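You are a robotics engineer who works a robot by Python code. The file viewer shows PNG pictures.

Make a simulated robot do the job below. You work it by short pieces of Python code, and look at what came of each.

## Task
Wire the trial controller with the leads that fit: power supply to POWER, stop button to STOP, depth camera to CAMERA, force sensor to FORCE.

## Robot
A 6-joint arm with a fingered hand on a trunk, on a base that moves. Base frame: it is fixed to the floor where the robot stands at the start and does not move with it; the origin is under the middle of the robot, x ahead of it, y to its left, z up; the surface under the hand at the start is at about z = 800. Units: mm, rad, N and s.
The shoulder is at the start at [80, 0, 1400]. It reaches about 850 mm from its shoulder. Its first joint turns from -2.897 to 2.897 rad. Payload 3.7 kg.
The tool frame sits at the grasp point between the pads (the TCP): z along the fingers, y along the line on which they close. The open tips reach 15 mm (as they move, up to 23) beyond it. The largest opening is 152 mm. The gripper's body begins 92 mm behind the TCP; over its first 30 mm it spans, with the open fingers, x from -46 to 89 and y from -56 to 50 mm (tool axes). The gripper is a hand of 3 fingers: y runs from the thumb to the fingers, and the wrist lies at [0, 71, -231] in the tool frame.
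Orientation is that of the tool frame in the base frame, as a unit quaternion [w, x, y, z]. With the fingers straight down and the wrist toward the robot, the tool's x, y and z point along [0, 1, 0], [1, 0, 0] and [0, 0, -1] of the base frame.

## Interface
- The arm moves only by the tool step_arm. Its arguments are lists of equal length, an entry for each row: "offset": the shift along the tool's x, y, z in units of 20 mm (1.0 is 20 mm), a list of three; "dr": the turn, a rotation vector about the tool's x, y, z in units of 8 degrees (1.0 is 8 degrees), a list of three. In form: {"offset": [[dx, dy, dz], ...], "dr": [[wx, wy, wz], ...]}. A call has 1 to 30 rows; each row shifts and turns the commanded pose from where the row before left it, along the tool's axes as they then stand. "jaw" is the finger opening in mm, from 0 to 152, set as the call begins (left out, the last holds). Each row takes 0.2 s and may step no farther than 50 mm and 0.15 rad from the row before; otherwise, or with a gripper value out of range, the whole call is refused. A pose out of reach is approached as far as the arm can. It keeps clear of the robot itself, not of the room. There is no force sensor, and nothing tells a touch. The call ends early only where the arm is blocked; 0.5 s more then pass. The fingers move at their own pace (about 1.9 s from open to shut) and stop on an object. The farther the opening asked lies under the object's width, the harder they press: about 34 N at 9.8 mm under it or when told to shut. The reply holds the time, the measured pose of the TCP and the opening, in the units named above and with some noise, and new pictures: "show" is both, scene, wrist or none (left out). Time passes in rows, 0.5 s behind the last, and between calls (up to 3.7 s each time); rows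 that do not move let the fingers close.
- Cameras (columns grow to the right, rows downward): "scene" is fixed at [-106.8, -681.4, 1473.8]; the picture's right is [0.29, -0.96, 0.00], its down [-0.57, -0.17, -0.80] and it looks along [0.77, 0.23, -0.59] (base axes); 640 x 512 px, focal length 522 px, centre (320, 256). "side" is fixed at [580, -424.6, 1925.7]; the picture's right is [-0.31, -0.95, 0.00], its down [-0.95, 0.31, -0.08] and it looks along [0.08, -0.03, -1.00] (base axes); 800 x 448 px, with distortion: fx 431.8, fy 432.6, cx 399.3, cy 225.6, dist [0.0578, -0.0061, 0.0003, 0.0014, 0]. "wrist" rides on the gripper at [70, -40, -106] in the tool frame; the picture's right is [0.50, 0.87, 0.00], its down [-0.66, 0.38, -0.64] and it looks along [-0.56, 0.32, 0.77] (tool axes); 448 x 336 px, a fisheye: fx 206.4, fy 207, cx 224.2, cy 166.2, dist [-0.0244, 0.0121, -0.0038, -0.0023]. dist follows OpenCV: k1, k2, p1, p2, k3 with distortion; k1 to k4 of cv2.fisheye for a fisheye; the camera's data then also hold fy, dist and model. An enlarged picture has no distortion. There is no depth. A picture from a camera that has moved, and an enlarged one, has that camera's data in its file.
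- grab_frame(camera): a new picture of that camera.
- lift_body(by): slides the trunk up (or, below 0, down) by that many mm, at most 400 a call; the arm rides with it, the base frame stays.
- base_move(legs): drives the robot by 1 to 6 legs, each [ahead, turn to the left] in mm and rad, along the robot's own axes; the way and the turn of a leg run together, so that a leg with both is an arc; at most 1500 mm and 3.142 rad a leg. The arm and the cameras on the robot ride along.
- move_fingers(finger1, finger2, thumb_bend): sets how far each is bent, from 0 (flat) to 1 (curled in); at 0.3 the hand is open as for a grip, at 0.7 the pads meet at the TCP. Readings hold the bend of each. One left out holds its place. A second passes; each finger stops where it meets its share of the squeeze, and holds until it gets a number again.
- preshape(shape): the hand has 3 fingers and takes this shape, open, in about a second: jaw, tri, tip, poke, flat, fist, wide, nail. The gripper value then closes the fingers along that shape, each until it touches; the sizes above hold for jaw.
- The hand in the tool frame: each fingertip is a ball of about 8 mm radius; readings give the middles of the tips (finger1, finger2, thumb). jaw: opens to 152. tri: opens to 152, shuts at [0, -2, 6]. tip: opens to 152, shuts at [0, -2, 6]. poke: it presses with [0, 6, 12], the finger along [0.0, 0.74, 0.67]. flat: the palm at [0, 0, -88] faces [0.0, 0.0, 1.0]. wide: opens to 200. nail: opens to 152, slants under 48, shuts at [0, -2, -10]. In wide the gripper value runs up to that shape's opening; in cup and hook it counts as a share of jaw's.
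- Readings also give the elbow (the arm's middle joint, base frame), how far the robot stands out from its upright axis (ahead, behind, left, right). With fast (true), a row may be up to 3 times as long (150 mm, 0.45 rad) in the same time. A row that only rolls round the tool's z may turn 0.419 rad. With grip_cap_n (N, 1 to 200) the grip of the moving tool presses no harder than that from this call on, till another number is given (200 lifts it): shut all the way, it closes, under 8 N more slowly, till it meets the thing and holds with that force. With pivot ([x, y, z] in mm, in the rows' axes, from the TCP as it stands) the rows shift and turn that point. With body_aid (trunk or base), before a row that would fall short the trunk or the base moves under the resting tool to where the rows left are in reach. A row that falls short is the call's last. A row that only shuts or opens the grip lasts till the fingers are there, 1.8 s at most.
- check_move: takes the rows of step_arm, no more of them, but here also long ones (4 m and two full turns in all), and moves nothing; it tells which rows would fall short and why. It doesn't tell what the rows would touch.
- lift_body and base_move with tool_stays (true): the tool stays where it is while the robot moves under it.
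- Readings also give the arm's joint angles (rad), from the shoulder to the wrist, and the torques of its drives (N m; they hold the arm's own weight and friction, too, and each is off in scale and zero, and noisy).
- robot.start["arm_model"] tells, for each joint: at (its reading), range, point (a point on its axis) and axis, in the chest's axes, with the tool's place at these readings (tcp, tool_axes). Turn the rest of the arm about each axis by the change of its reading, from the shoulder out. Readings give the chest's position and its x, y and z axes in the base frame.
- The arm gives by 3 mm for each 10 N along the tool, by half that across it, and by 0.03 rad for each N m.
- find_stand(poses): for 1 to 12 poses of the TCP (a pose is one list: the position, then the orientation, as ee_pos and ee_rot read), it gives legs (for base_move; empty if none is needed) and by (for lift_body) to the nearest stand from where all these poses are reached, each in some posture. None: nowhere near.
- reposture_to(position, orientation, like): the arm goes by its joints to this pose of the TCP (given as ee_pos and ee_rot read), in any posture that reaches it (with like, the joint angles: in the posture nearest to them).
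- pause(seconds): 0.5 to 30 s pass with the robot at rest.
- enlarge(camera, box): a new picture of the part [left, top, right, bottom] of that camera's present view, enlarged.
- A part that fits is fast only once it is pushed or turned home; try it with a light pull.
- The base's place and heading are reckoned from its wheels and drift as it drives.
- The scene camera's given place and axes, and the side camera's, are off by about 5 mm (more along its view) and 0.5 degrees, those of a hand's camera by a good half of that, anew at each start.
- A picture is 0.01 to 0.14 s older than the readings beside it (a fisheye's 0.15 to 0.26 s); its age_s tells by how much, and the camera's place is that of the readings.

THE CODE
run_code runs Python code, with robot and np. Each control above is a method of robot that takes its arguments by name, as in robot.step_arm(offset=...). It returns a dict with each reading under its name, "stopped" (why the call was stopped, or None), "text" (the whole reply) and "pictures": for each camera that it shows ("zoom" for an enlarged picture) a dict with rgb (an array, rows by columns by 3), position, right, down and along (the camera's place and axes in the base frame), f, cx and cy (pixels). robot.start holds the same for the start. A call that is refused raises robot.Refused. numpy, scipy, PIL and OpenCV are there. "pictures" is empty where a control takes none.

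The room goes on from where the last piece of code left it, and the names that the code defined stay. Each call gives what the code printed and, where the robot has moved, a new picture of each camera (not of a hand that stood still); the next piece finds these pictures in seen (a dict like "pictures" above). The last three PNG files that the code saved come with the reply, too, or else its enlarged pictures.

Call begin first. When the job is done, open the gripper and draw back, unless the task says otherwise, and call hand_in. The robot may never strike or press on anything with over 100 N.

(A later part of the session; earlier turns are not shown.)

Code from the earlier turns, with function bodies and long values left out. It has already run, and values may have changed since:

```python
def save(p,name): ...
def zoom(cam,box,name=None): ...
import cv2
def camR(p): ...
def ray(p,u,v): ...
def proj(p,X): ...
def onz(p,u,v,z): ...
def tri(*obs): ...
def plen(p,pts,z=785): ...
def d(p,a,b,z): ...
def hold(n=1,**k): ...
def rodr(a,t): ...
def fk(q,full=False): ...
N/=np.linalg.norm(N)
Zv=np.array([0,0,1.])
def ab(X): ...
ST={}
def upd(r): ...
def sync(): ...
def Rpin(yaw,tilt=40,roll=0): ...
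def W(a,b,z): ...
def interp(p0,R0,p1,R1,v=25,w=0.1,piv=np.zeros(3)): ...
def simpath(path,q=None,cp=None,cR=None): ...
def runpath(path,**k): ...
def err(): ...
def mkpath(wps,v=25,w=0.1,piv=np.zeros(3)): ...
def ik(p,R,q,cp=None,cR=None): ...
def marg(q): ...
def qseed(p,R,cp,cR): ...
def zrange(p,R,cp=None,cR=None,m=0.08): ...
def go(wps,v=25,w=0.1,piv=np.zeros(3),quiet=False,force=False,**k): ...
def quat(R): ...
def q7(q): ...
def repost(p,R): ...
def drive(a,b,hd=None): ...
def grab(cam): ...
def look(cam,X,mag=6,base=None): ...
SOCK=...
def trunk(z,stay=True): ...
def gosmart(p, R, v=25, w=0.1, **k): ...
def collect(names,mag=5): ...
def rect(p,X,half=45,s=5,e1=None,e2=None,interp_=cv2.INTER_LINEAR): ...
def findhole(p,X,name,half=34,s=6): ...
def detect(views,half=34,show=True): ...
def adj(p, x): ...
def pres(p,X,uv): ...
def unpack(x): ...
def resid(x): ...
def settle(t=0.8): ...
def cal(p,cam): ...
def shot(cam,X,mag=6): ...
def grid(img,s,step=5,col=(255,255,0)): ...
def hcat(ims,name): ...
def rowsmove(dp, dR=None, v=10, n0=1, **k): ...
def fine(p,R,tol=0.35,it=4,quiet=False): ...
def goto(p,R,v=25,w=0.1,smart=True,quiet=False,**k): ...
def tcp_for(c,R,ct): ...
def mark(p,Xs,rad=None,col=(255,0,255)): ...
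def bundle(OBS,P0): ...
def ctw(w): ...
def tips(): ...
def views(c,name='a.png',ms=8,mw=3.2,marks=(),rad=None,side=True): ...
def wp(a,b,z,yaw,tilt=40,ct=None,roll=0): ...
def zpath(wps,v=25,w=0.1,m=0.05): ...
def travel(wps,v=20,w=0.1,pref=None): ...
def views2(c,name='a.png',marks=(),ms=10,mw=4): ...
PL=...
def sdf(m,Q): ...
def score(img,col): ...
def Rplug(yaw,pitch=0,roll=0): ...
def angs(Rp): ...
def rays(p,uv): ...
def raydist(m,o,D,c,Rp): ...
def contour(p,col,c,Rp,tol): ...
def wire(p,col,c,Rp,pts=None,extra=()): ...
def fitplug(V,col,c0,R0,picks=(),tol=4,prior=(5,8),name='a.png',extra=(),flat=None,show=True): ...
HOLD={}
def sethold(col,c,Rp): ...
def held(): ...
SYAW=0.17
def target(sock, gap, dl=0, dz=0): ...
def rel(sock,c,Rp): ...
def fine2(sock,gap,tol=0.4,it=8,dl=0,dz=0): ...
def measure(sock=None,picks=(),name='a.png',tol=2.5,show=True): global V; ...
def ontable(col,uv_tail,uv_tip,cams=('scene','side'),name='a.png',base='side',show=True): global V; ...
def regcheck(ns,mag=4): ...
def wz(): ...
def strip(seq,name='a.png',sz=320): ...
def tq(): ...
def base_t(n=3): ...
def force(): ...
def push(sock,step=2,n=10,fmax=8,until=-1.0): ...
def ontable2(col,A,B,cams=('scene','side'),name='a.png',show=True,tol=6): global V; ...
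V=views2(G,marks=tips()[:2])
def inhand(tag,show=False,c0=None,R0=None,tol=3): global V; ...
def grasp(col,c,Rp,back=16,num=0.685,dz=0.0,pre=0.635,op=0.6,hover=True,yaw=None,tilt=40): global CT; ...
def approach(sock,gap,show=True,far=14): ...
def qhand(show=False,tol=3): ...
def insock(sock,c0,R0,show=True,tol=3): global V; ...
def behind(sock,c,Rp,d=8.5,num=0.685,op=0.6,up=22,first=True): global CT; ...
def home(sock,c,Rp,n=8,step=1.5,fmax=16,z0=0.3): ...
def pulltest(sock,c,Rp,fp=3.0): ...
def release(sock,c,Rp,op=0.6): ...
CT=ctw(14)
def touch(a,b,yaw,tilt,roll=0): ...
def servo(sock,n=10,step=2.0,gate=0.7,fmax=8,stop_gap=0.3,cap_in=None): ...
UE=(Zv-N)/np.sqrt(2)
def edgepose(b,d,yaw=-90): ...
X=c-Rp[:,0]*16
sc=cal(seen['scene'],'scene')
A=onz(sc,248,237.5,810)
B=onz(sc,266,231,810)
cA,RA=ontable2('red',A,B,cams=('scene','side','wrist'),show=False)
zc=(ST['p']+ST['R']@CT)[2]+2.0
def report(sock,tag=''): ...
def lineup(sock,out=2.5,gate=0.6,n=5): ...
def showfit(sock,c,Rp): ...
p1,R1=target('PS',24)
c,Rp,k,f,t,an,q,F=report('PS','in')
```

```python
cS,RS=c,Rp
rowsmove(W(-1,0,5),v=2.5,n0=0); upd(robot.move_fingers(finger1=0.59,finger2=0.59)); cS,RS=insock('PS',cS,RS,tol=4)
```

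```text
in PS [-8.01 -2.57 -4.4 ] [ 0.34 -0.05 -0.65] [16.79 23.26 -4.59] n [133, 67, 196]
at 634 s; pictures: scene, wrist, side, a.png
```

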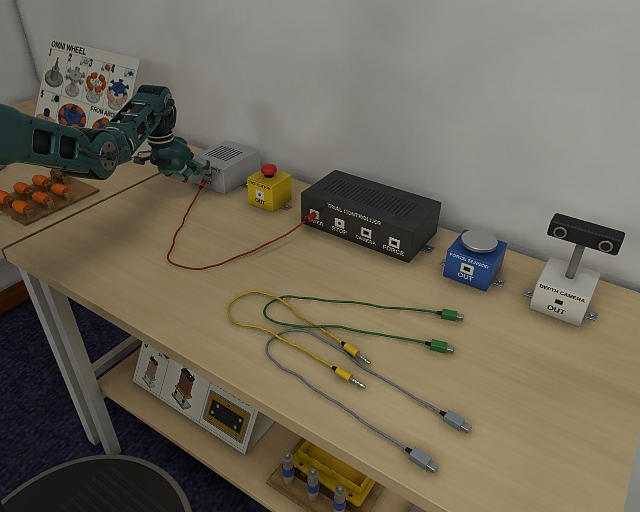

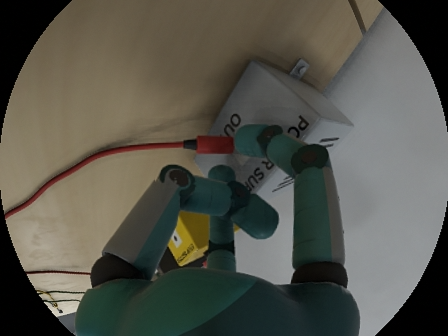

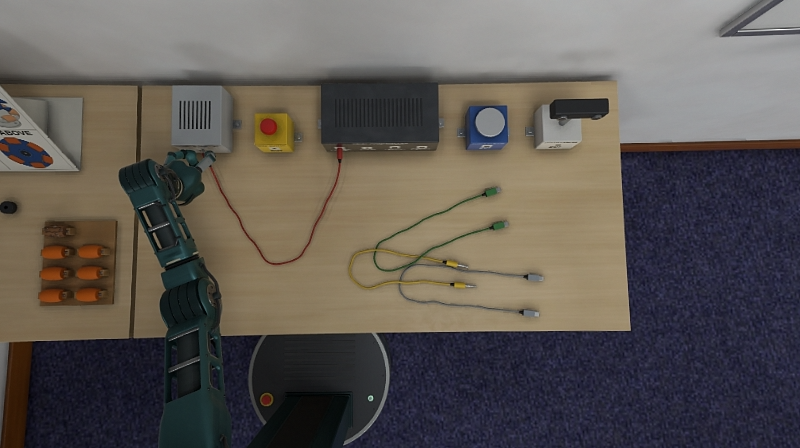

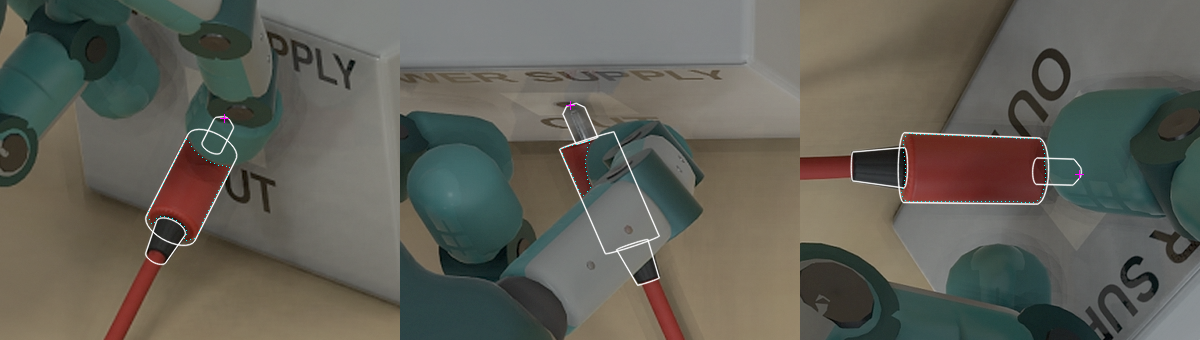

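```python
CT=ctw(14); G=cS-RS[:,0]*16.5-RS[:,2]*1.5; Rg=Rpin(15,40); print(ab(G),zrange(tcp_for(G,Rg,CT),Rg),ST['cp'][2])
sync(); go([(tcp_for(G+W(-3,0,16),Rg,CT),Rg),(tcp_for(G+W(-1,0,1),Rg,CT),Rg)],v=5,piv=CT,quiet=True); settle(0.5); fine(tcp_for(G,Rg,CT),Rg,tol=0.8,it=3)
cS,RS=insock('PS',cS,RS,show=False)
upd(hold(1,grip_cap_n=20)); base_t(1)
upd(robot.move_fingers(finger1=0.635,finger2=0.635)); upd(robot.move_fingers(finger1=0.70,finger2=0.70)); settle(0.5)
c,Rp=inhand('regrip',c0=cS,R0=RS,show=True); print(*rel('PS',c,Rp),force())
```

```text
[949.33 255.43 831.23] (np.int64(1200), np.int64(1340)) 1254.1
fine 2 [-0.49  1.14 -0.97] [ 0.03 -0.12  0.05] q [-0.31  0.8   0.93  0.   -1.73  0.04]
in PS [-8.44 -3.07 -3.12] [-0.15 -0.41  0.7 ] [17.79 23.69 -4.98] n [144, 142, 208]
red face [960.03 260.41 840.28] tip [968.31 263.   844.16] yaw/pitch/roll [17.36 24.11 -4.74] sd [1.04 1.13 2.7  2.42 5.7  5.38]
  > regrip t 642.7 tips in plug frame [-21.76   0.82  -7.68] sep 16.2 tipz [6.2 6.2]
[-11.21  -1.94  -3.24] [-2.93  0.62  0.64] [17.19 24.11 -4.74] [ 0.96  0.36 -1.15]
at 643 s; pictures: scene, wrist, side, a.png
```

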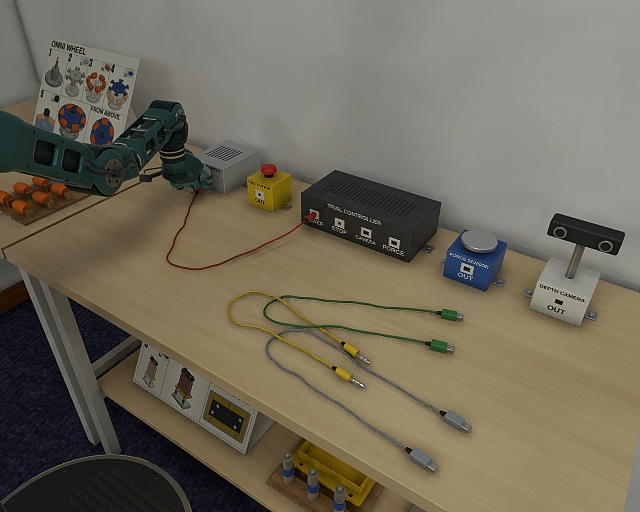

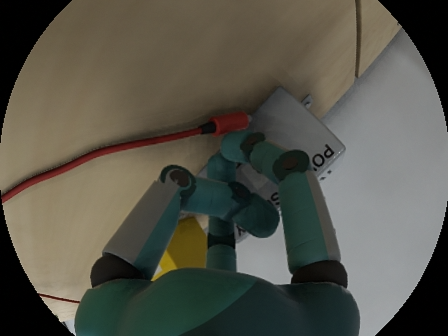

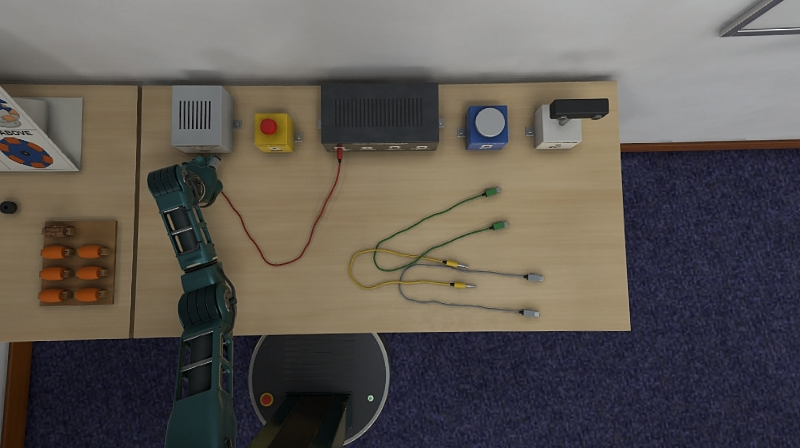

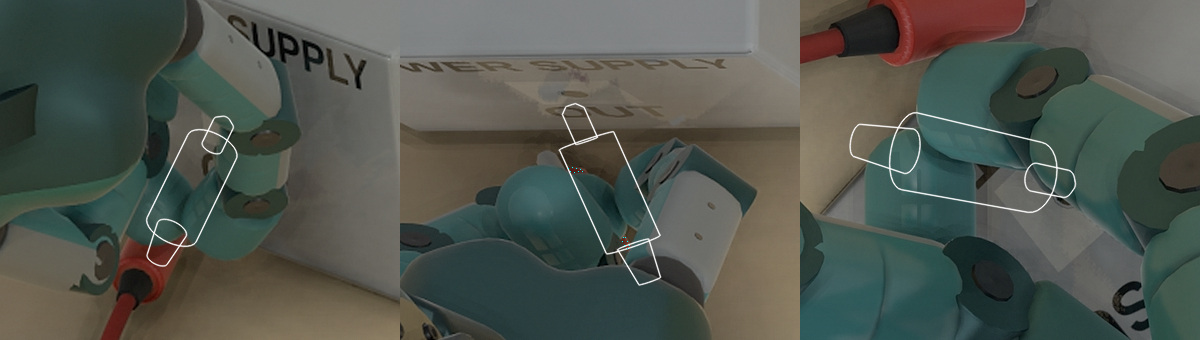

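```python
sync(); rowsmove(W(-40,0,25),v=12); travel([wp(850,330,880,20)],v=20); settle(0.5)
ws=cal(seen['wrist'],'wrist'); A=onz(ws,201,130,809.9);B=onz(ws,253,119,809.9); print(ab(A),ab(B))
cA,RA=ontable2('red',A,B,cams=('scene','side'),show=False)
X=SOCK['PS']+W(0,0,20); ims=[grid(rect(shot('scene',X,7),X,(70,65),3)[0],3)]
ims.append(wire(V['side'],'red',cA,RA)); hcat(ims,'a.png')
```

```text
trunk 1327.6 None err [ 0.   0.  -0.4] [0. 0. 0.]
at [837.64 324.87 875.3 ] err [-0.35 -0.75 -0.24] [-0.37  0.01  0.01] q [-0.51  0.55  1.31 -0.01 -1.87  0.15] chest z 1327.6
[925.06 259.61 809.9 ] [968.94 284.32 809.9 ]
red face [956.92 280.48 810.49] tip [965.05 285.39 810.63] yaw/pitch/roll [31.1   0.86 -0.01] sd [0.15 0.12 0.18 0.5  0.57 0.37]
at 648 s; pictures: scene, wrist, side, a.png
```

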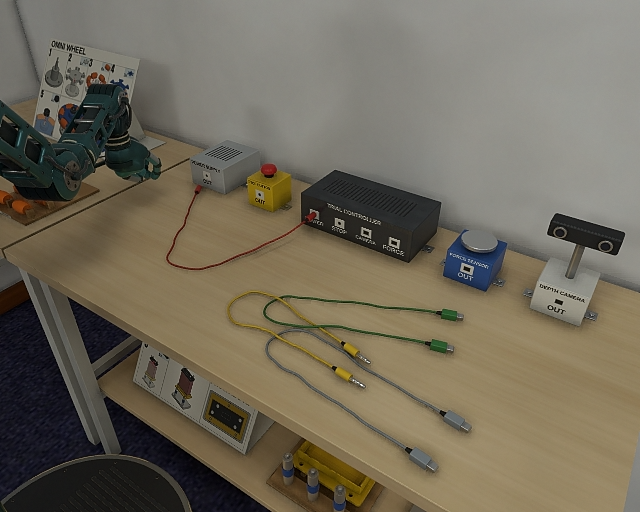

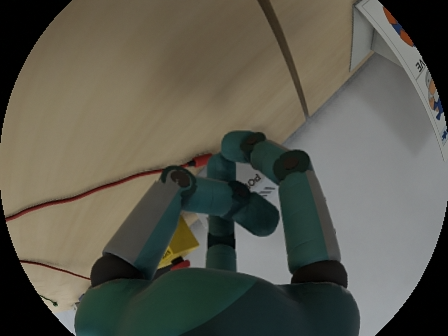

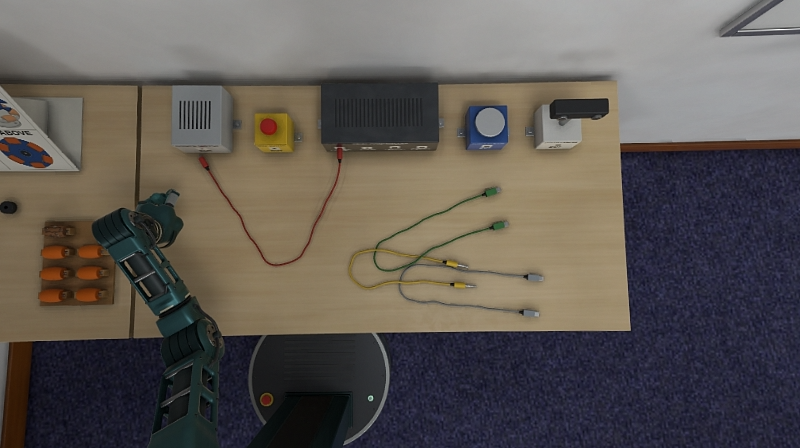

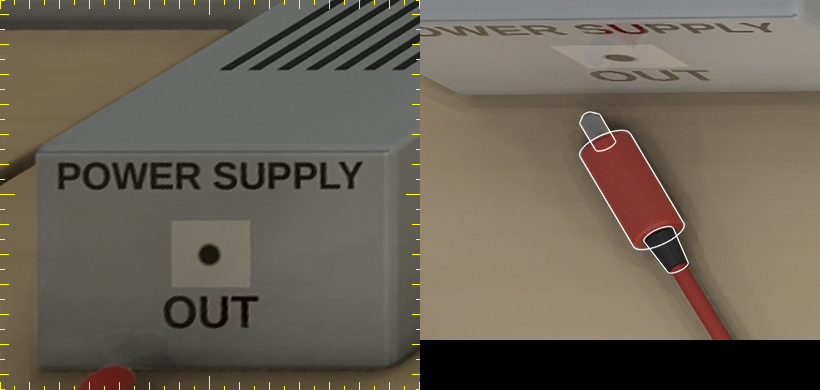

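```python
upd(hold(1,grip_cap_n=10))
travel([wp(900,275,860,22)],v=20)
grasp('red',cA,RA,num=0.71,dz=1.2,op=0.615,yaw=23)
zc=(ST['p']+ST['R']@CT)[2]+2.0
travel([wp(915,268,zc,23),wp(895,265,zc,55),wp(895,265,zc,86)],v=12); settle(0.5)
c,Rp=inhand('turned',show=True);
```

```text
at [887.79 271.77 857.3 ] err [-0.36  1.56  1.76] [ 0.39  0.17 -0.07] q [-0.35  0.63  1.11  0.01 -1.74 -0.04] chest z 1327.6
trunk 1321.8 None err [0.19 0.06 0.2 ] [-0.05  0.07 -0.18]
at [932.61 265.46 840.4 ] err [ 1.12 -1.78 -0.18] [-0.06 -0.29  0.28] q [-0.31  0.82  0.68 -0.   -1.5  -0.1 ] chest z 1321.8
trunk 1301.9 None err [-0.44  0.39 -1.  ] [0. 0. 0.]
at [931.22 268.16 816.8 ] err [-0.27  0.92  0.22] [-0.14 -0.14  0.35] q [-0.31  0.82  0.67 -0.   -1.49 -0.1 ] chest z 1301.9
fine 2 [0.42 0.41 0.32] [-0.05 -0.18  0.38] q [-0.31  0.83  0.65 -0.   -1.47 -0.1 ]
before pinch [-1.67 -1.   -1.44] [-0.02 -0.35  1.06] [[18.2, 11.8, 5.6], [-19.1, 11.3, 5.9]]
pinched [-0.43  0.26 -3.41] [[13.3, 7.6, 8.9], [-13.7, 7.9, 9.3]] [0.65, 0.65, 1.0]
red face [957.28 279.62 810.59] tip [965.58 284.22 811.  ] yaw/pitch/roll [29.02  2.43  0.05] sd [0.14 0.18 0.25 0.58 0.68 0.5 ]
  > on table t 664.8 tips in plug frame [-17.11   0.31   0.41] sep 27.0 tipz [8.9 9.3]
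trunk 1239.9 None err [-0.13  0.06  0.1 ] [-0.04  0.18 -0.08]
at [893.72 252.46 812.3 ] err [-0.39  0.17 -1.97] [0.3  0.58 0.24] q [-0.16  0.94  0.64  0.01 -1.59 -1.34] chest z 1240.6
red face [894.21 282.34 812.69] tip [894.37 291.83 813.15] yaw/pitch/roll [89.02  2.78  0.93] sd [1.67 0.99 1.04 2.34 0.95 3.1 ]
  > turned t 670.9 tips in plug frame [-17.81  -1.62  -1.66] sep 26.5 tipz [ 8.4 10.4]
at 671 s; pictures: scene, wrist, side, a.png
```

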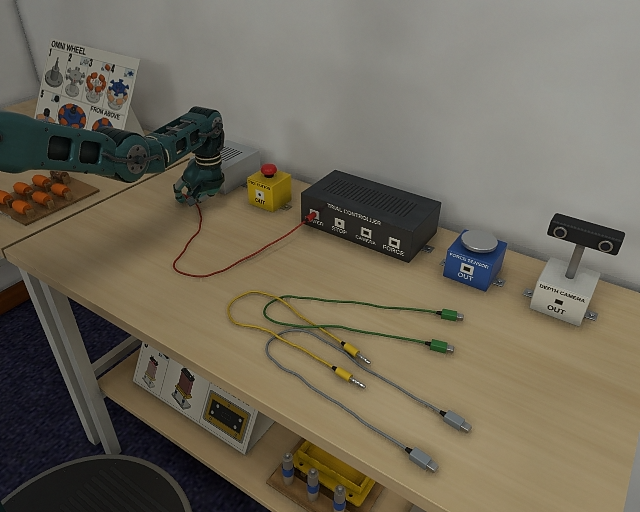

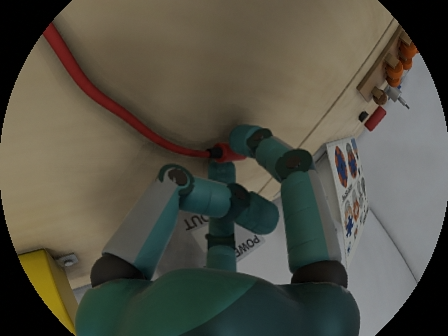

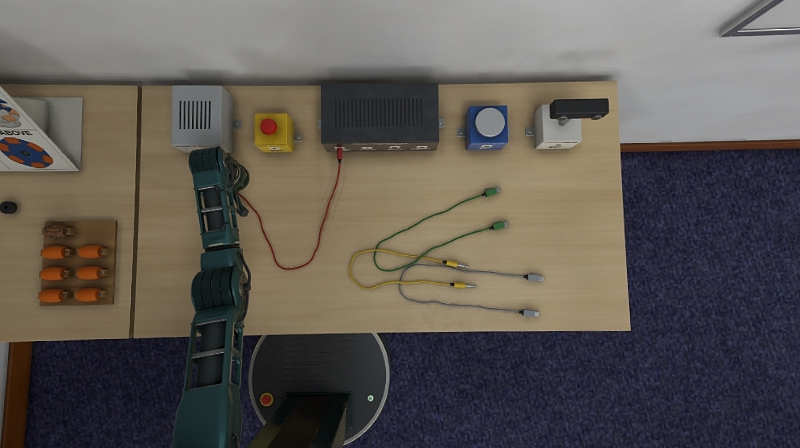

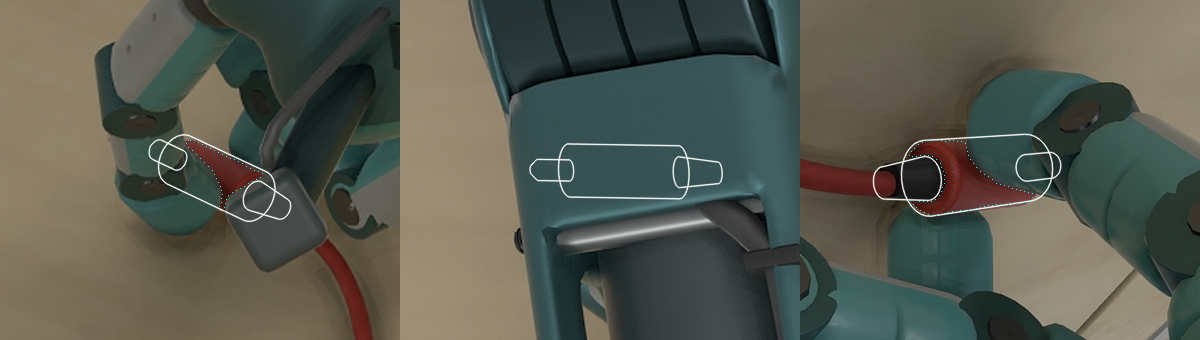

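```python
EDGE={'PS':(971.2,878.2),'CTL':(972.5,887.5)}
def edgepose(box,b,d,yaw,across=0):
    m=PL[HOLD['col']]; R=Rpin(yaw,40,45 if yaw<0 else -45); q=HOLD['c']-HOLD['R'][:,0]*16
    E=W(EDGE[box][0],b,EDGE[box][1]); return E+UE*(m['h']/2+d)+across*(Zv+N)/np.sqrt(2)-R@q,R
def edgerep(box,tag='',show=False):
    c,Rp,k=qhand(show=show); X=c-Rp[:,0]*16; E=W(EDGE[box][0],ab(X)[1],EDGE[box][1]); ft=np.array(ST['r']['fingertips'][:2])
    q=ST['R'].T@(X-ST['p'])-ft.mean(0); h=-(q[1]*0.643-q[2]*0.766)
    print(tag,'gap',round((X-E)@UE-PL[HOLD['col']]['h']/2,1),'across',round((X-E)@((Zv+N)/np.sqrt(2)),1),'h',round(h,1),'ang',angs(Rp).round(0),'sep',round(ft[0,0]-ft[1,0],1),ft[:,2],'n',k); return h,k
HOLD['c']=np.array([0.3,8,11.3])+HOLD['R'][:,0]*16
sync(); wps=[wp(900,265,850,86,roll=-15),edgepose('PS',268,25,86),edgepose('PS',268,5,86)]; ok=zpath(wps); print(ok)
if not (ok[0]<=ST['cp'][2]<=ok[-1]): trunk(ok[0]+10); sync()
go(wps,v=12,w=0.09,piv=CT,quiet=True); base_t(1); edgerep('PS',show=True);
```

```text
[np.int64(1190), np.int64(1200), np.int64(1210), np.int64(1220), np.int64(1230), np.int64(1240), np.int64(1250), np.int64(1260)]
 gap 3.4 across 1.2 h 3.1 ang [ 94.  -1. -45.] sep 27.6 [ 8.8 10.4] n 244
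at 674 s; pictures: scene, wrist, side, a.png
```

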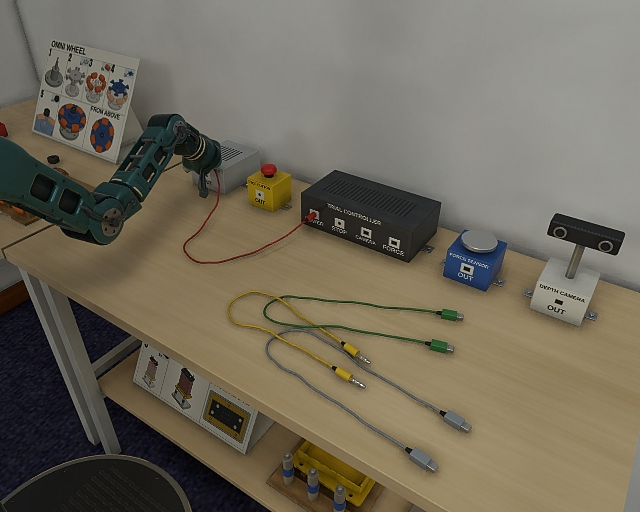

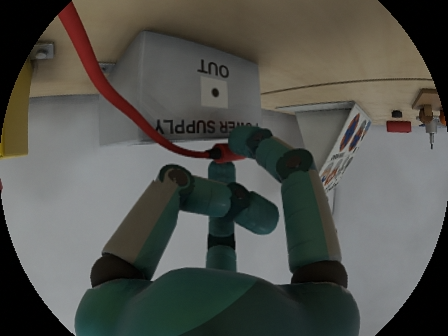

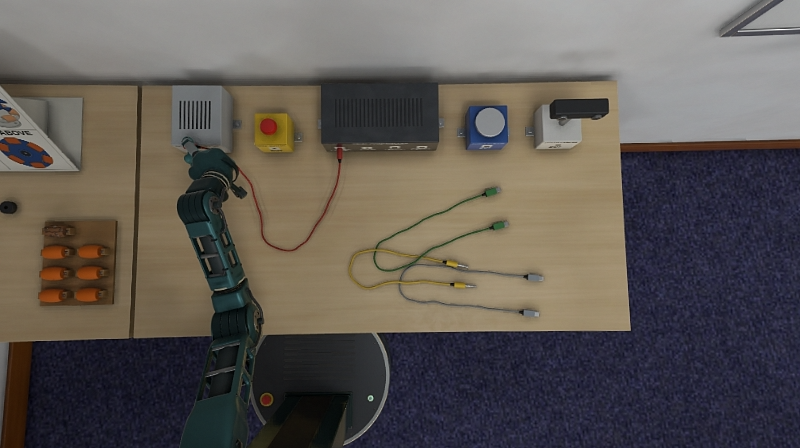

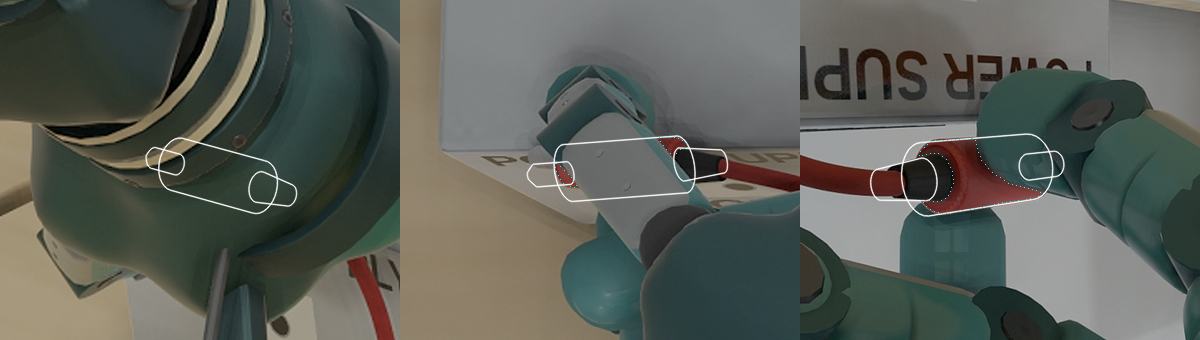

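```python
def wpos(img,col=None):
    m=(score(img,col or HOLD['col'])>0).astype(np.uint8); m=cv2.morphologyEx(m,cv2.MORPH_OPEN,np.ones((3,3),np.uint8))
    sub=m[150:360,185:205]; ys=np.where(sub.any(1))[0]
    return (150+ys.min(),150+ys.max()) if len(ys) else (0,0)
seq=[wz()]; y0=wpos(seq[0]); print(y0)
rowsmove(-UE*2.5-(Zv+N)/np.sqrt(2)*0.8,n0=1)
for i in range(8):
    rowsmove(-UE*2,n0=1); im=wz(); F=force(); y=wpos(im); Fu=(F[2]-F[0])/np.sqrt(2)
    print(i,'Fu',round(Fu,1),F.round(1),y,ST['r']['fingertips'][:2]); seq.append(im)
    if y[1]-y0[1]>22 or Fu<-14 or y[1]==0: break
strip(seq[:1]+seq[-3:])
```

```text
(np.int64(201), np.int64(293))
0 Fu -0.9 [ 0.9  0.8 -0.4] (np.int64(201), np.int64(293)) [[13.3, 6.6, 8.8], [-14.3, 7.9, 10.4]]
1 Fu -2.8 [ 2.1  0.8 -1.9] (np.int64(200), np.int64(293)) [[13.3, 6.6, 8.8], [-14.3, 7.9, 10.4]]
2 Fu -5.7 [ 4.   1.4 -4. ] (np.int64(204), np.int64(297)) [[13.3, 6.6, 8.8], [-14.3, 7.9, 10.4]]
3 Fu -2.4 [ 0.6 -0.2 -2.8] (np.int64(214), np.int64(308)) [[12.4, 6.9, 9.5], [-14.9, 9.3, 9.8]]
4 Fu -1.4 [-0.7 -0.1 -2.6] (np.int64(232), np.int64(326)) [[12.5, 6.5, 7.7], [-16.1, 8.6, 10.1]]
at 678 s; pictures: scene, wrist, side, a.png
```

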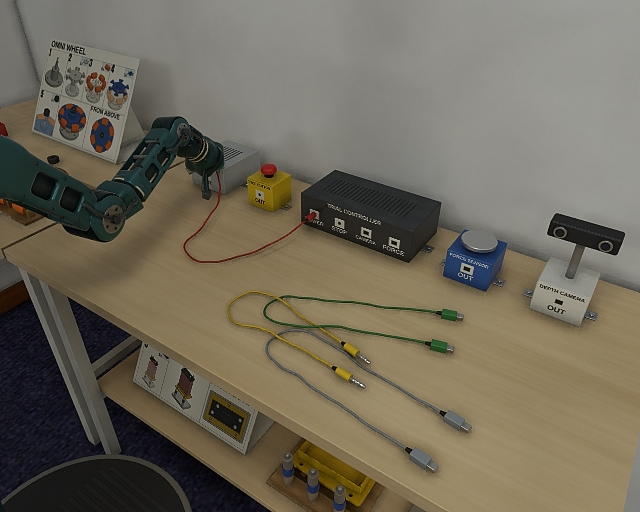

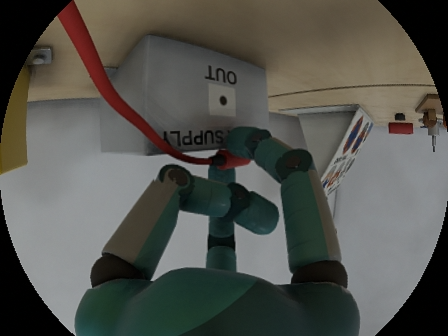

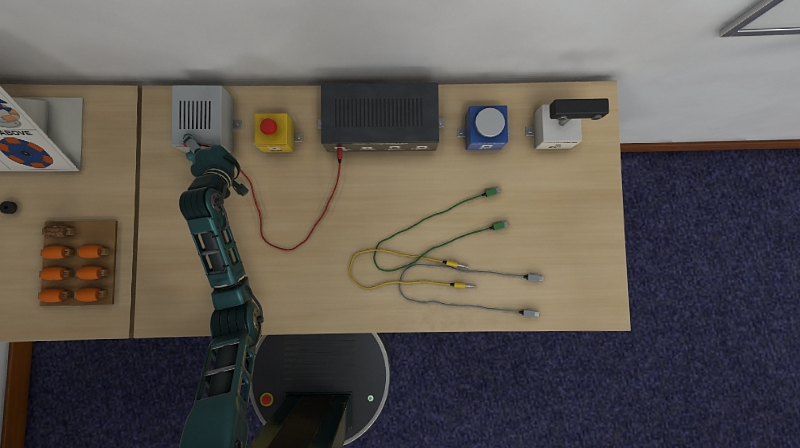

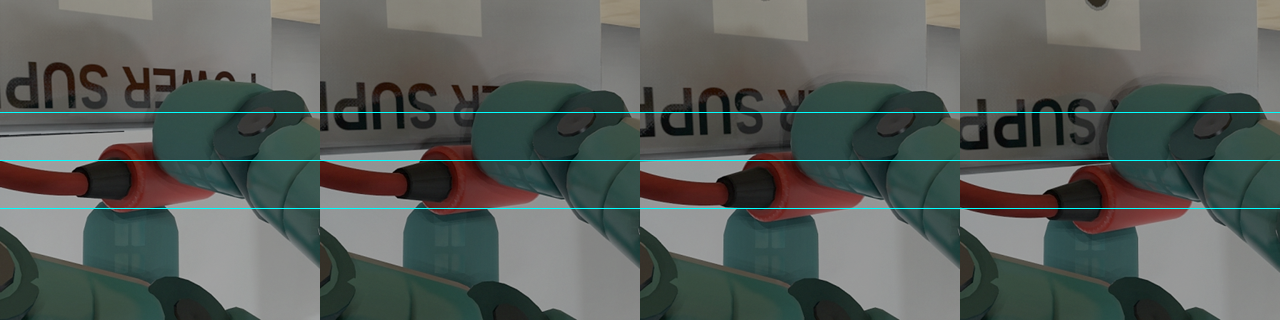

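```python
HOLD['c']=HOLD['c']+np.array([0,0.643,-0.766])*4.5
sync(); go([edgepose('PS',268,25,86),wp(905,262,880,60,roll=-15),wp(900,262,860,10),wp(925,262,843,0)],v=12,w=0.1,piv=CT,quiet=True); settle(0.5)
print(wpos(wz())); c,Rp=inhand('deeper',show=True,tol=5); print(*rel('PS',c,Rp))
```

```text
Traceback (most recent call last):
  File "code82", line 3, in <module>
    sync(); go([edgepose('PS',268,25,86),wp(905,262,880,60,roll=-15),wp(900,262,860,10),wp(925,262,843,0)],v=12,w=0.1,piv=CT,quiet=True); settle(0.5)
            ~~^^^^^^^^^^^^^^^^^^^^^^^^^^^^^^^^^^^^^^^^^^^^^^^^^^^^^^^^^^^^^^^^^^^^^^^^^^^^^^^^^^^^^^^^^^^^^^^^^^^^^^^^^^^^^^^^^^^^^^^^^^
  File "code14", line 25, in go
    if (worst>1.5 or ez<900 or mm<0.0) and not force: raise RuntimeError(f'path bad worst {worst:.1f} margin {mm:.2f} elbow {ez:.0f} q {q}')
                                                      ^^^^^^^^^^^^^^^^^^^^^^^^^^^^^^^^^^^^^^^^^^^^^^^^^^^^^^^^^^^^^^^^^^^^^^^^^^^^^^^^^^^^^^
RuntimeError: path bad worst 0.0 margin -0.02 elbow 968 q [-0.39  0.75  1.13  0.   -1.88  0.38]
at 678 s; pictures: none, as the robot has not moved
```

```python
sync(); go([edgepose('PS',268,25,86)],v=10,quiet=True); trunk(1270); sync()
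go([wp(910,262,875,60,roll=-15),wp(910,262,855,10),wp(925,262,843,0)],v=12,w=0.1,piv=CT,quiet=True); settle(0.5)
print(wpos(wz())); c,Rp=inhand('deeper',show=True,tol=5); print(*rel('PS',c,Rp))
```

```text
trunk 1267.0 None err [ 0.98  1.64 -2.52] [-0.    0.28  0.17]
(np.int64(225), np.int64(319))
red face [943.16 261.62 843.24] tip [952.6  262.16 844.06] yaw/pitch/roll [3.22 4.97 0.42] sd [0.1  0.12 0.16 0.56 0.5  0.41]
  > deeper t 684.7 tips in plug frame [-20.48   0.67  -4.57] sep 27.7 tipz [ 9.3 10.6]
[-28.08  -0.67  -0.28] [-18.63  -0.17   0.54] [3.05 4.97 0.42]
at 685 s; pictures: scene, wrist, side, a.png
```

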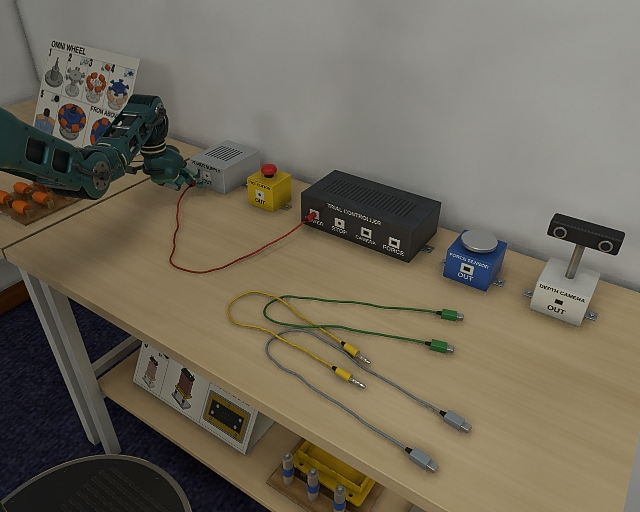

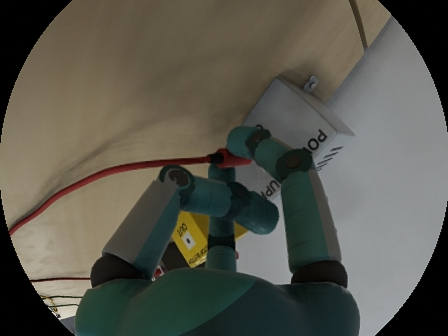

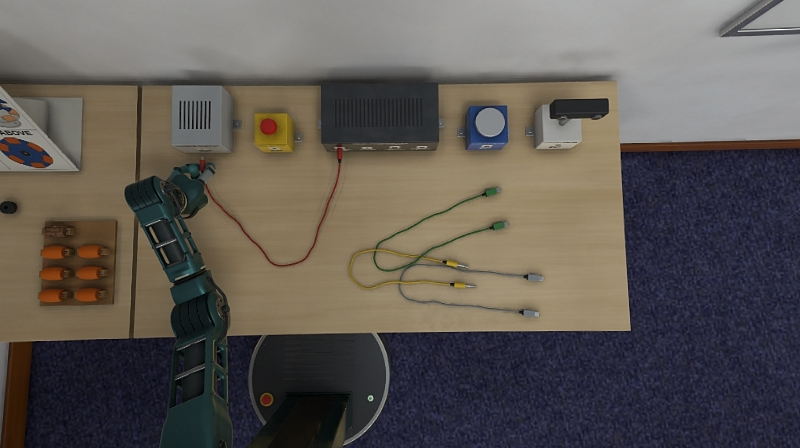

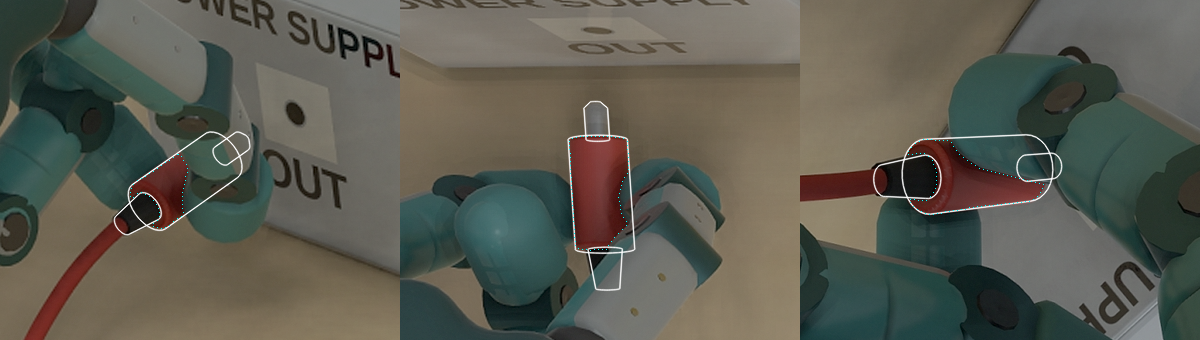

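```python
upd(hold(4,grip_cap_n=22)); c,Rp=inhand('cap22'); print(zrange(*target('PS',2)),ST['cp'][2])
sync(); go([target('PS',15)],v=6,quiet=True); base_t(1)
t=lineup('PS')
def feed(sock,n=10,step=2.0,fmax=7,gapstop=0.5):
    Rs=Rplug(SYAW); c,Rp=held()
    for i in range(n):
        f,t,an=rel(sock,c,Rp)
        e=t[1:] if t[0]<1.5 else (f-Rs.T@Rp[:,0]*16)[1:]
        rowsmove(Rs@np.r_[step,np.clip(-0.5*e,-0.7,0.7)],n0=1); c,Rp,k,f,t,an,q,F=report(sock,f'f{i}')
        if k<40 or abs(q[2]+3)>7 or F[0]>fmax or f[0]>-gapstop or q[0]>-11: break
    showfit(sock,c,Rp); return c,Rp
cS,RS=feed('PS',n=9,fmax=6.5)
```

```text
red face [943.03 261.51 843.28] tip [952.48 262.03 844.12] yaw/pitch/roll [3.14 5.06 0.43] sd [0.1  0.12 0.16 0.56 0.5  0.42]
  > cap22 t 685.5 tips in plug frame [-20.37   0.74  -4.59] sep 27.7 tipz [ 9.3 10.6]
(np.int64(1210), np.int64(1300)) 1267.0
line0 face [-14.8   1.4  -1.4] tip [-5.3  1.4 -1.3] ang [-0.1  0.8  0.1] F [0. 0. 0.] grip [-19.9  -1.   -3.1] sep 27.7 n 428
line1 face [-12.1  -0.8   1.2] tip [-2.6 -0.8  1.4] ang [0.5 1.3 0. ] F [ 1.4  0.4 -0.6] grip [-18.9   0.1  -4.1] sep 27.7 n 427
line2 face [-12.1   0.2  -0.5] tip [-2.6  0.1 -0.3] ang [-0.5  0.9  0.1] F [ 1.4 -0.2 -2.2] grip [-19.8  -1.2  -4.1] sep 27.7 n 429
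f0 face [-11.   -0.3   0.5] tip [-1.5 -0.2  0.9] ang [0.6 2.2 0. ] F [ 1.5  0.3 -1.3] grip [-19.8  -0.5  -5. ] sep 27.7 n 427
f1 face [-8.9  0.1 -0.5] tip [ 0.6  0.3 -0.3] ang [1.  1.3 0. ] F [ 1.7  0.2 -2.1] grip [-18.7   0.   -5.4] sep 27.7 n 426
f2 face [-7.3  0.1 -0.7] tip [ 2.2  0.2 -0.7] ang [ 0.8 -0.4  0.1] F [ 3.   0.3 -1.1] grip [-18.8   0.7  -2.3] sep 28.1 n 425
f3 face [-7.2 -0.  -0.9] tip [ 2.3  0.2 -0.3] ang [1.1 3.2 0.1] F [1.9 0.3 0.4] grip [-16.2   0.3  -2.2] sep 28.1 n 422
f4 face [-7.  -0.1 -1.2] tip [ 2.5  0.1 -0.5] ang [1.3 4.2 0.1] F [2.7 0.7 0.2] grip [-16.8   0.9  -0.7] sep 28.1 n 421
f5 face [-7.2 -0.2 -1.1] tip [ 2.3  0.1 -0.3] ang [1.7 4.9 0. ] F [1.8 0.5 0. ] grip [-14.5  -0.1  -0.5] sep 28.1 n 416
f6 face [-7.5 -0.7 -0.6] tip [ 1.9 -0.4  1. ] ang [1.6 9.6 0. ] F [ 1.7  0.8 -0.6] grip [-10.9  -0.9   1.1] sep 25.9 n 402
at 693 s; pictures: scene, wrist, side, a.png
```

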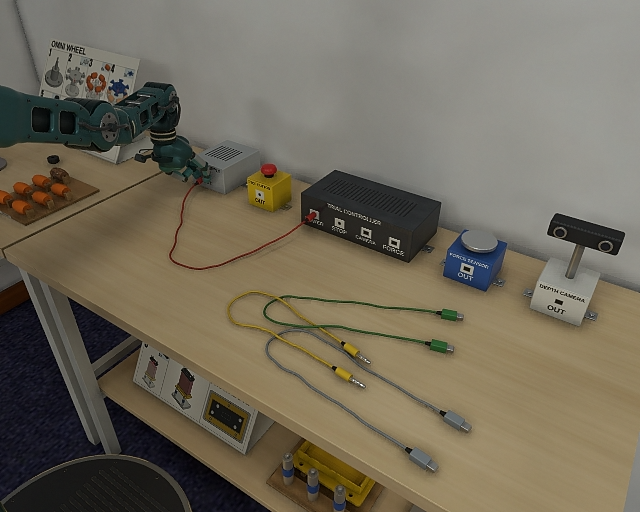

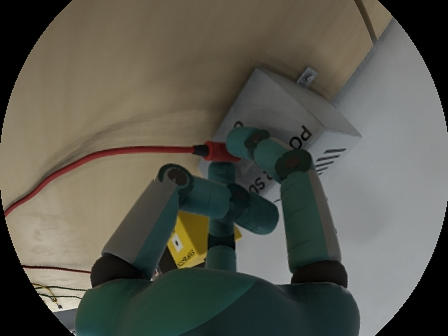

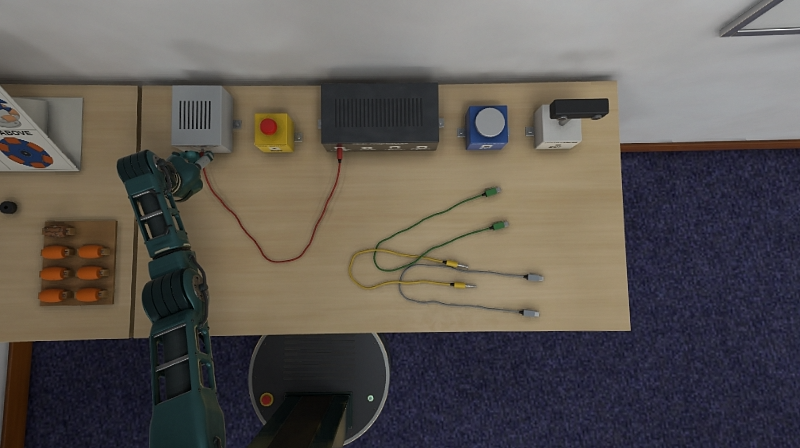

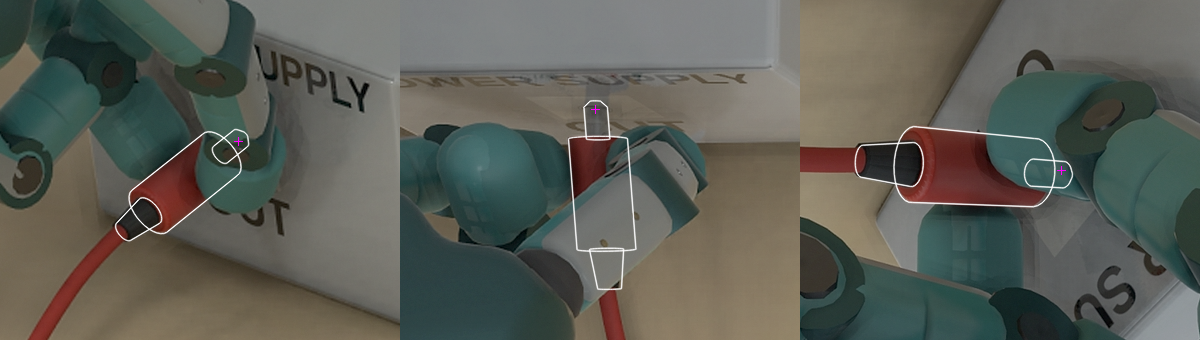

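```python
rowsmove(W(-1.5,0.5,1.5),n0=0,grip_cap_n=30); report('PS','lev')
upd(robot.move_fingers(finger1=0.72,finger2=0.72)); c,Rp,k,f,t,an,q,F=report('PS','sq'); print(ST['r']['fingertips'][:2])
def feed(sock,n=10,step=2.0,fmax=7,gapstop=0.5,qmin=-8):
    Rs=Rplug(SYAW); c,Rp=held()
    for i in range(n):
        f,t,an=rel(sock,c,Rp)
        e=t[1:] if t[0]<1.5 else (f-Rs.T@Rp[:,0]*16)[1:]
        rowsmove(Rs@np.r_[step,np.clip(-0.5*e,-0.7,0.7)],n0=1); c,Rp,k,f,t,an,q,F=report(sock,f'f{i}')
        if k<40 or q[2]>5 or q[2]<-10 or F[0]>fmax or f[0]>-gapstop or q[0]>qmin: break
    showfit(sock,c,Rp); return c,Rp
if k>100 and q[2]<5: cS,RS=feed('PS',n=6,fmax=7,gapstop=5.0)
else: showfit('PS',c,Rp)
```

```text
lev face [-8.8  2.1 -2.9] tip [ 0.3  2.3 -0.1] ang [ 1.4 17.4  0.1] F [ 1.   0.4 -1.3] grip [-11.6  -2.2   6.3] sep 22.8 n 228
sq face [-7.1 -0.7 -5.2] tip [ 1.3  0.2 -0.8] ang [ 6.  27.5 -1.7] F [ 0.4  0.  -0.4] grip [-12.6   3.5  13.6] sep 13.7 n 313
[[7.1, 4.4, 5.1], [-6.6, 4.2, 4.8]]
at 695 s; pictures: scene, wrist, side, a.png
```

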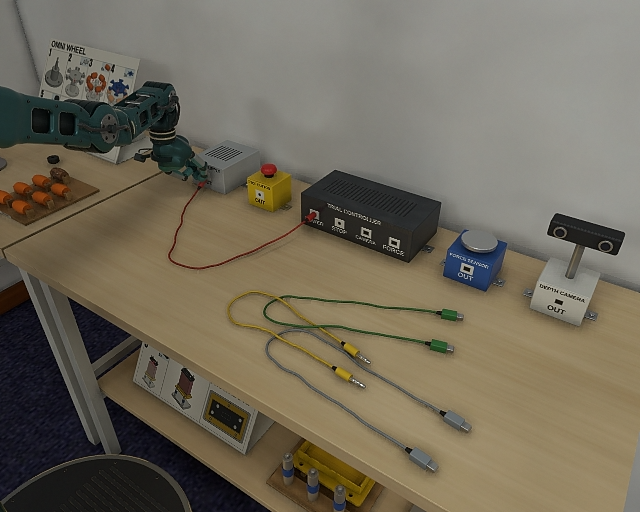

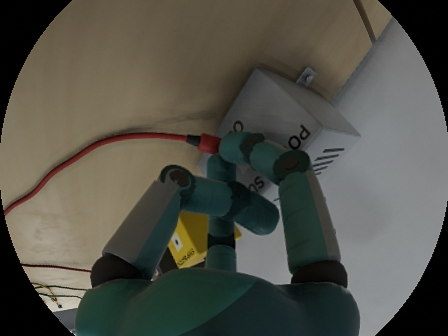

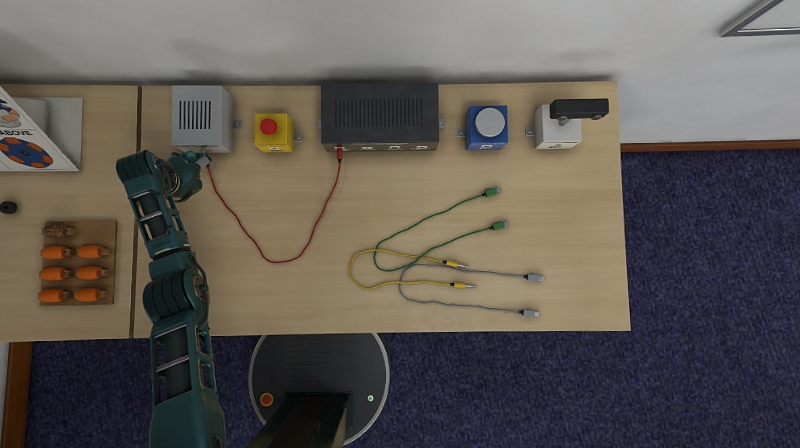

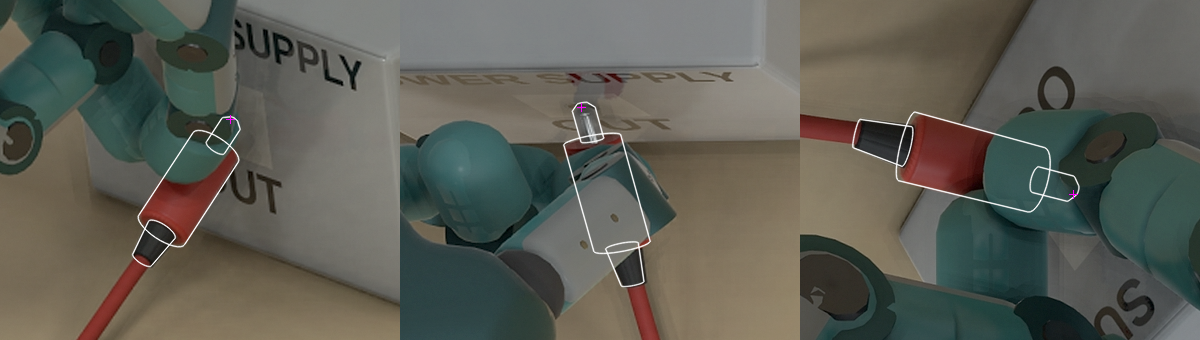

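```python
cS,RS=c,Rp
rowsmove(W(0,0,5),v=2.5,n0=0,grip_cap_n=200); upd(robot.move_fingers(finger1=0.59,finger2=0.59)); cS,RS=insock('PS',cS,RS,tol=4,show=False)
CT=ctw(6.5); G=cS-RS[:,0]*36.0; Rg=Rpin(4,40); print(ab(G),zrange(tcp_for(G,Rg,CT),Rg),ST['cp'][2])
sync(); go([(tcp_for(G+W(0,0,22),Rg,CT),Rg),(tcp_for(G+W(0,0,1),Rg,CT),Rg)],v=6,piv=CT,quiet=True); settle(0.5)
cS,RS=insock('PS',cS,RS,show=False); G=cS-RS[:,0]*36.0; fine(tcp_for(G,Rg,CT),Rg,tol=0.7,it=4)
upd(robot.move_fingers(finger1=0.62,finger2=0.62))
cS,RS=insock('PS',cS,RS,show=False); print(RS.T@(ST['p']+ST['R']@CT-cS),ST['r']['fingertips'][:2])
hcat([wire(V[k],'red',cS,RS,None,tips()[:2]) for k in V],'a.png')
```

```text
in PS [-8.13 -2.86 -3.38] [ 0.2  -0.41  0.47] [16.4  23.95 -6.24] n [142, 88, 192]
[931.58 250.11 825.52] (np.int64(1210), np.int64(1360)) 1266.2
in PS [-8.25 -2.57 -4.17] [ 0.08 -0.1  -0.35] [16.53 23.74 -6.29] n [118, 153, 192]
fine 3 [ 0.7  -0.15 -1.29] [-0.01  0.   -0.11] q [-0.35  0.74  0.99  0.   -1.72  0.27]
in PS [-8.47 -3.1  -2.87] [-0.16 -0.62  1.01] [16.64 24.1  -6.33] n [98, 154, 191]
[-36.25   0.52  -2.46] [[21.2, 11.7, 5.8], [-18.9, 10.4, 6.8]]
at 704 s; pictures: scene, wrist, side, a.png
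```

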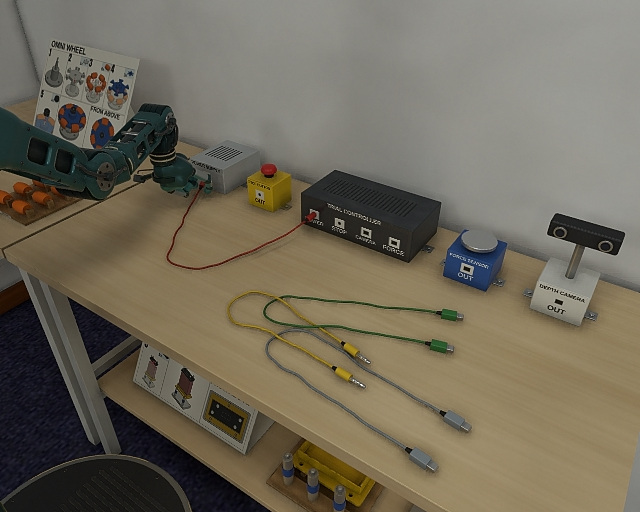

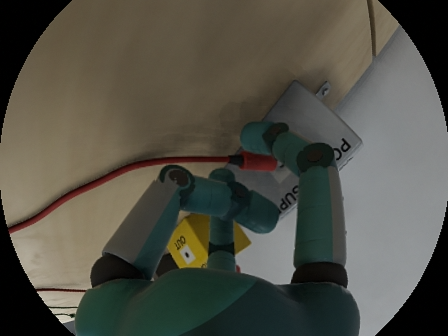

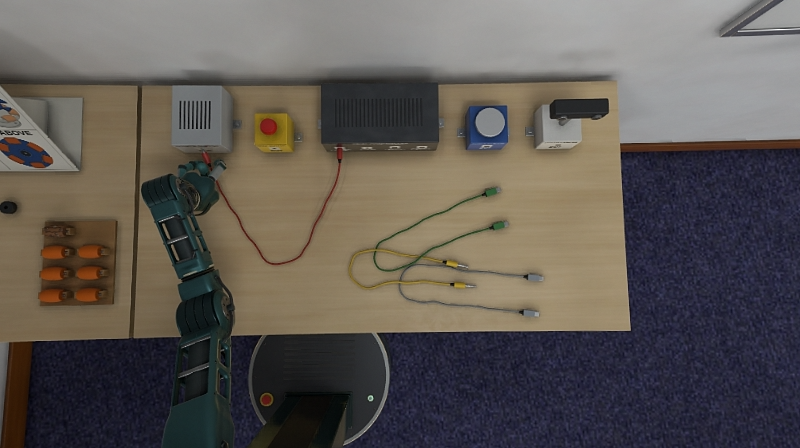

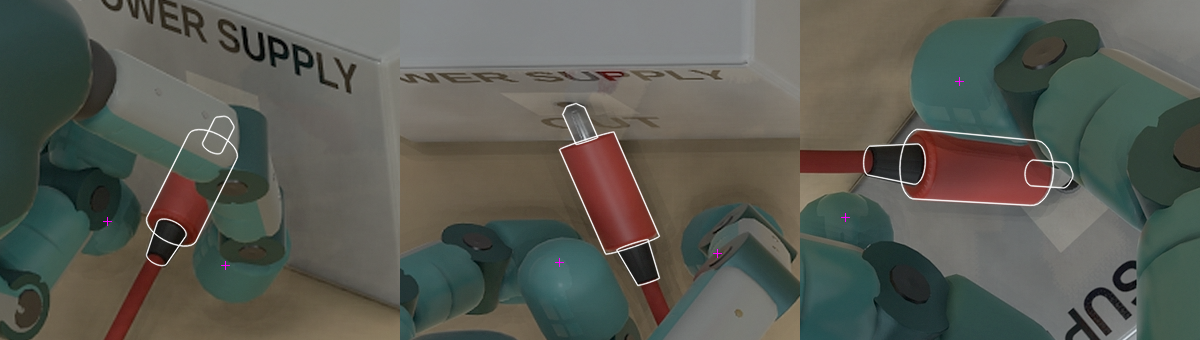

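```python
rowsmove(W(0,0,1.5),n0=1); print(RS.T@(ST['p']+ST['R']@CT-cS)); base_t(2)
upd(robot.move_fingers(finger1=0.72,finger2=0.72)); settle(0.5); print(ST['r']['fingertips'][:2],force())
cS,RS=insock('PS',cS,RS,tol=5); print(RS.T@(ST['p']+ST['R']@CT-cS))
```

```text
[-35.68   0.04  -0.01]
[[8.3, 5.1, 6.6], [-8.5, 4.6, 6.9]] [ 0.12 -0.03  0.78]
in PS [-8.3  -7.7  -3.41] [ 0.03 -6.85  1.08] [ 5.84 28.22 -1.56] n [64, 159, 105]
[-34.66  -1.35   2.52]
at 707 s; pictures: scene, wrist, side, a.png
```

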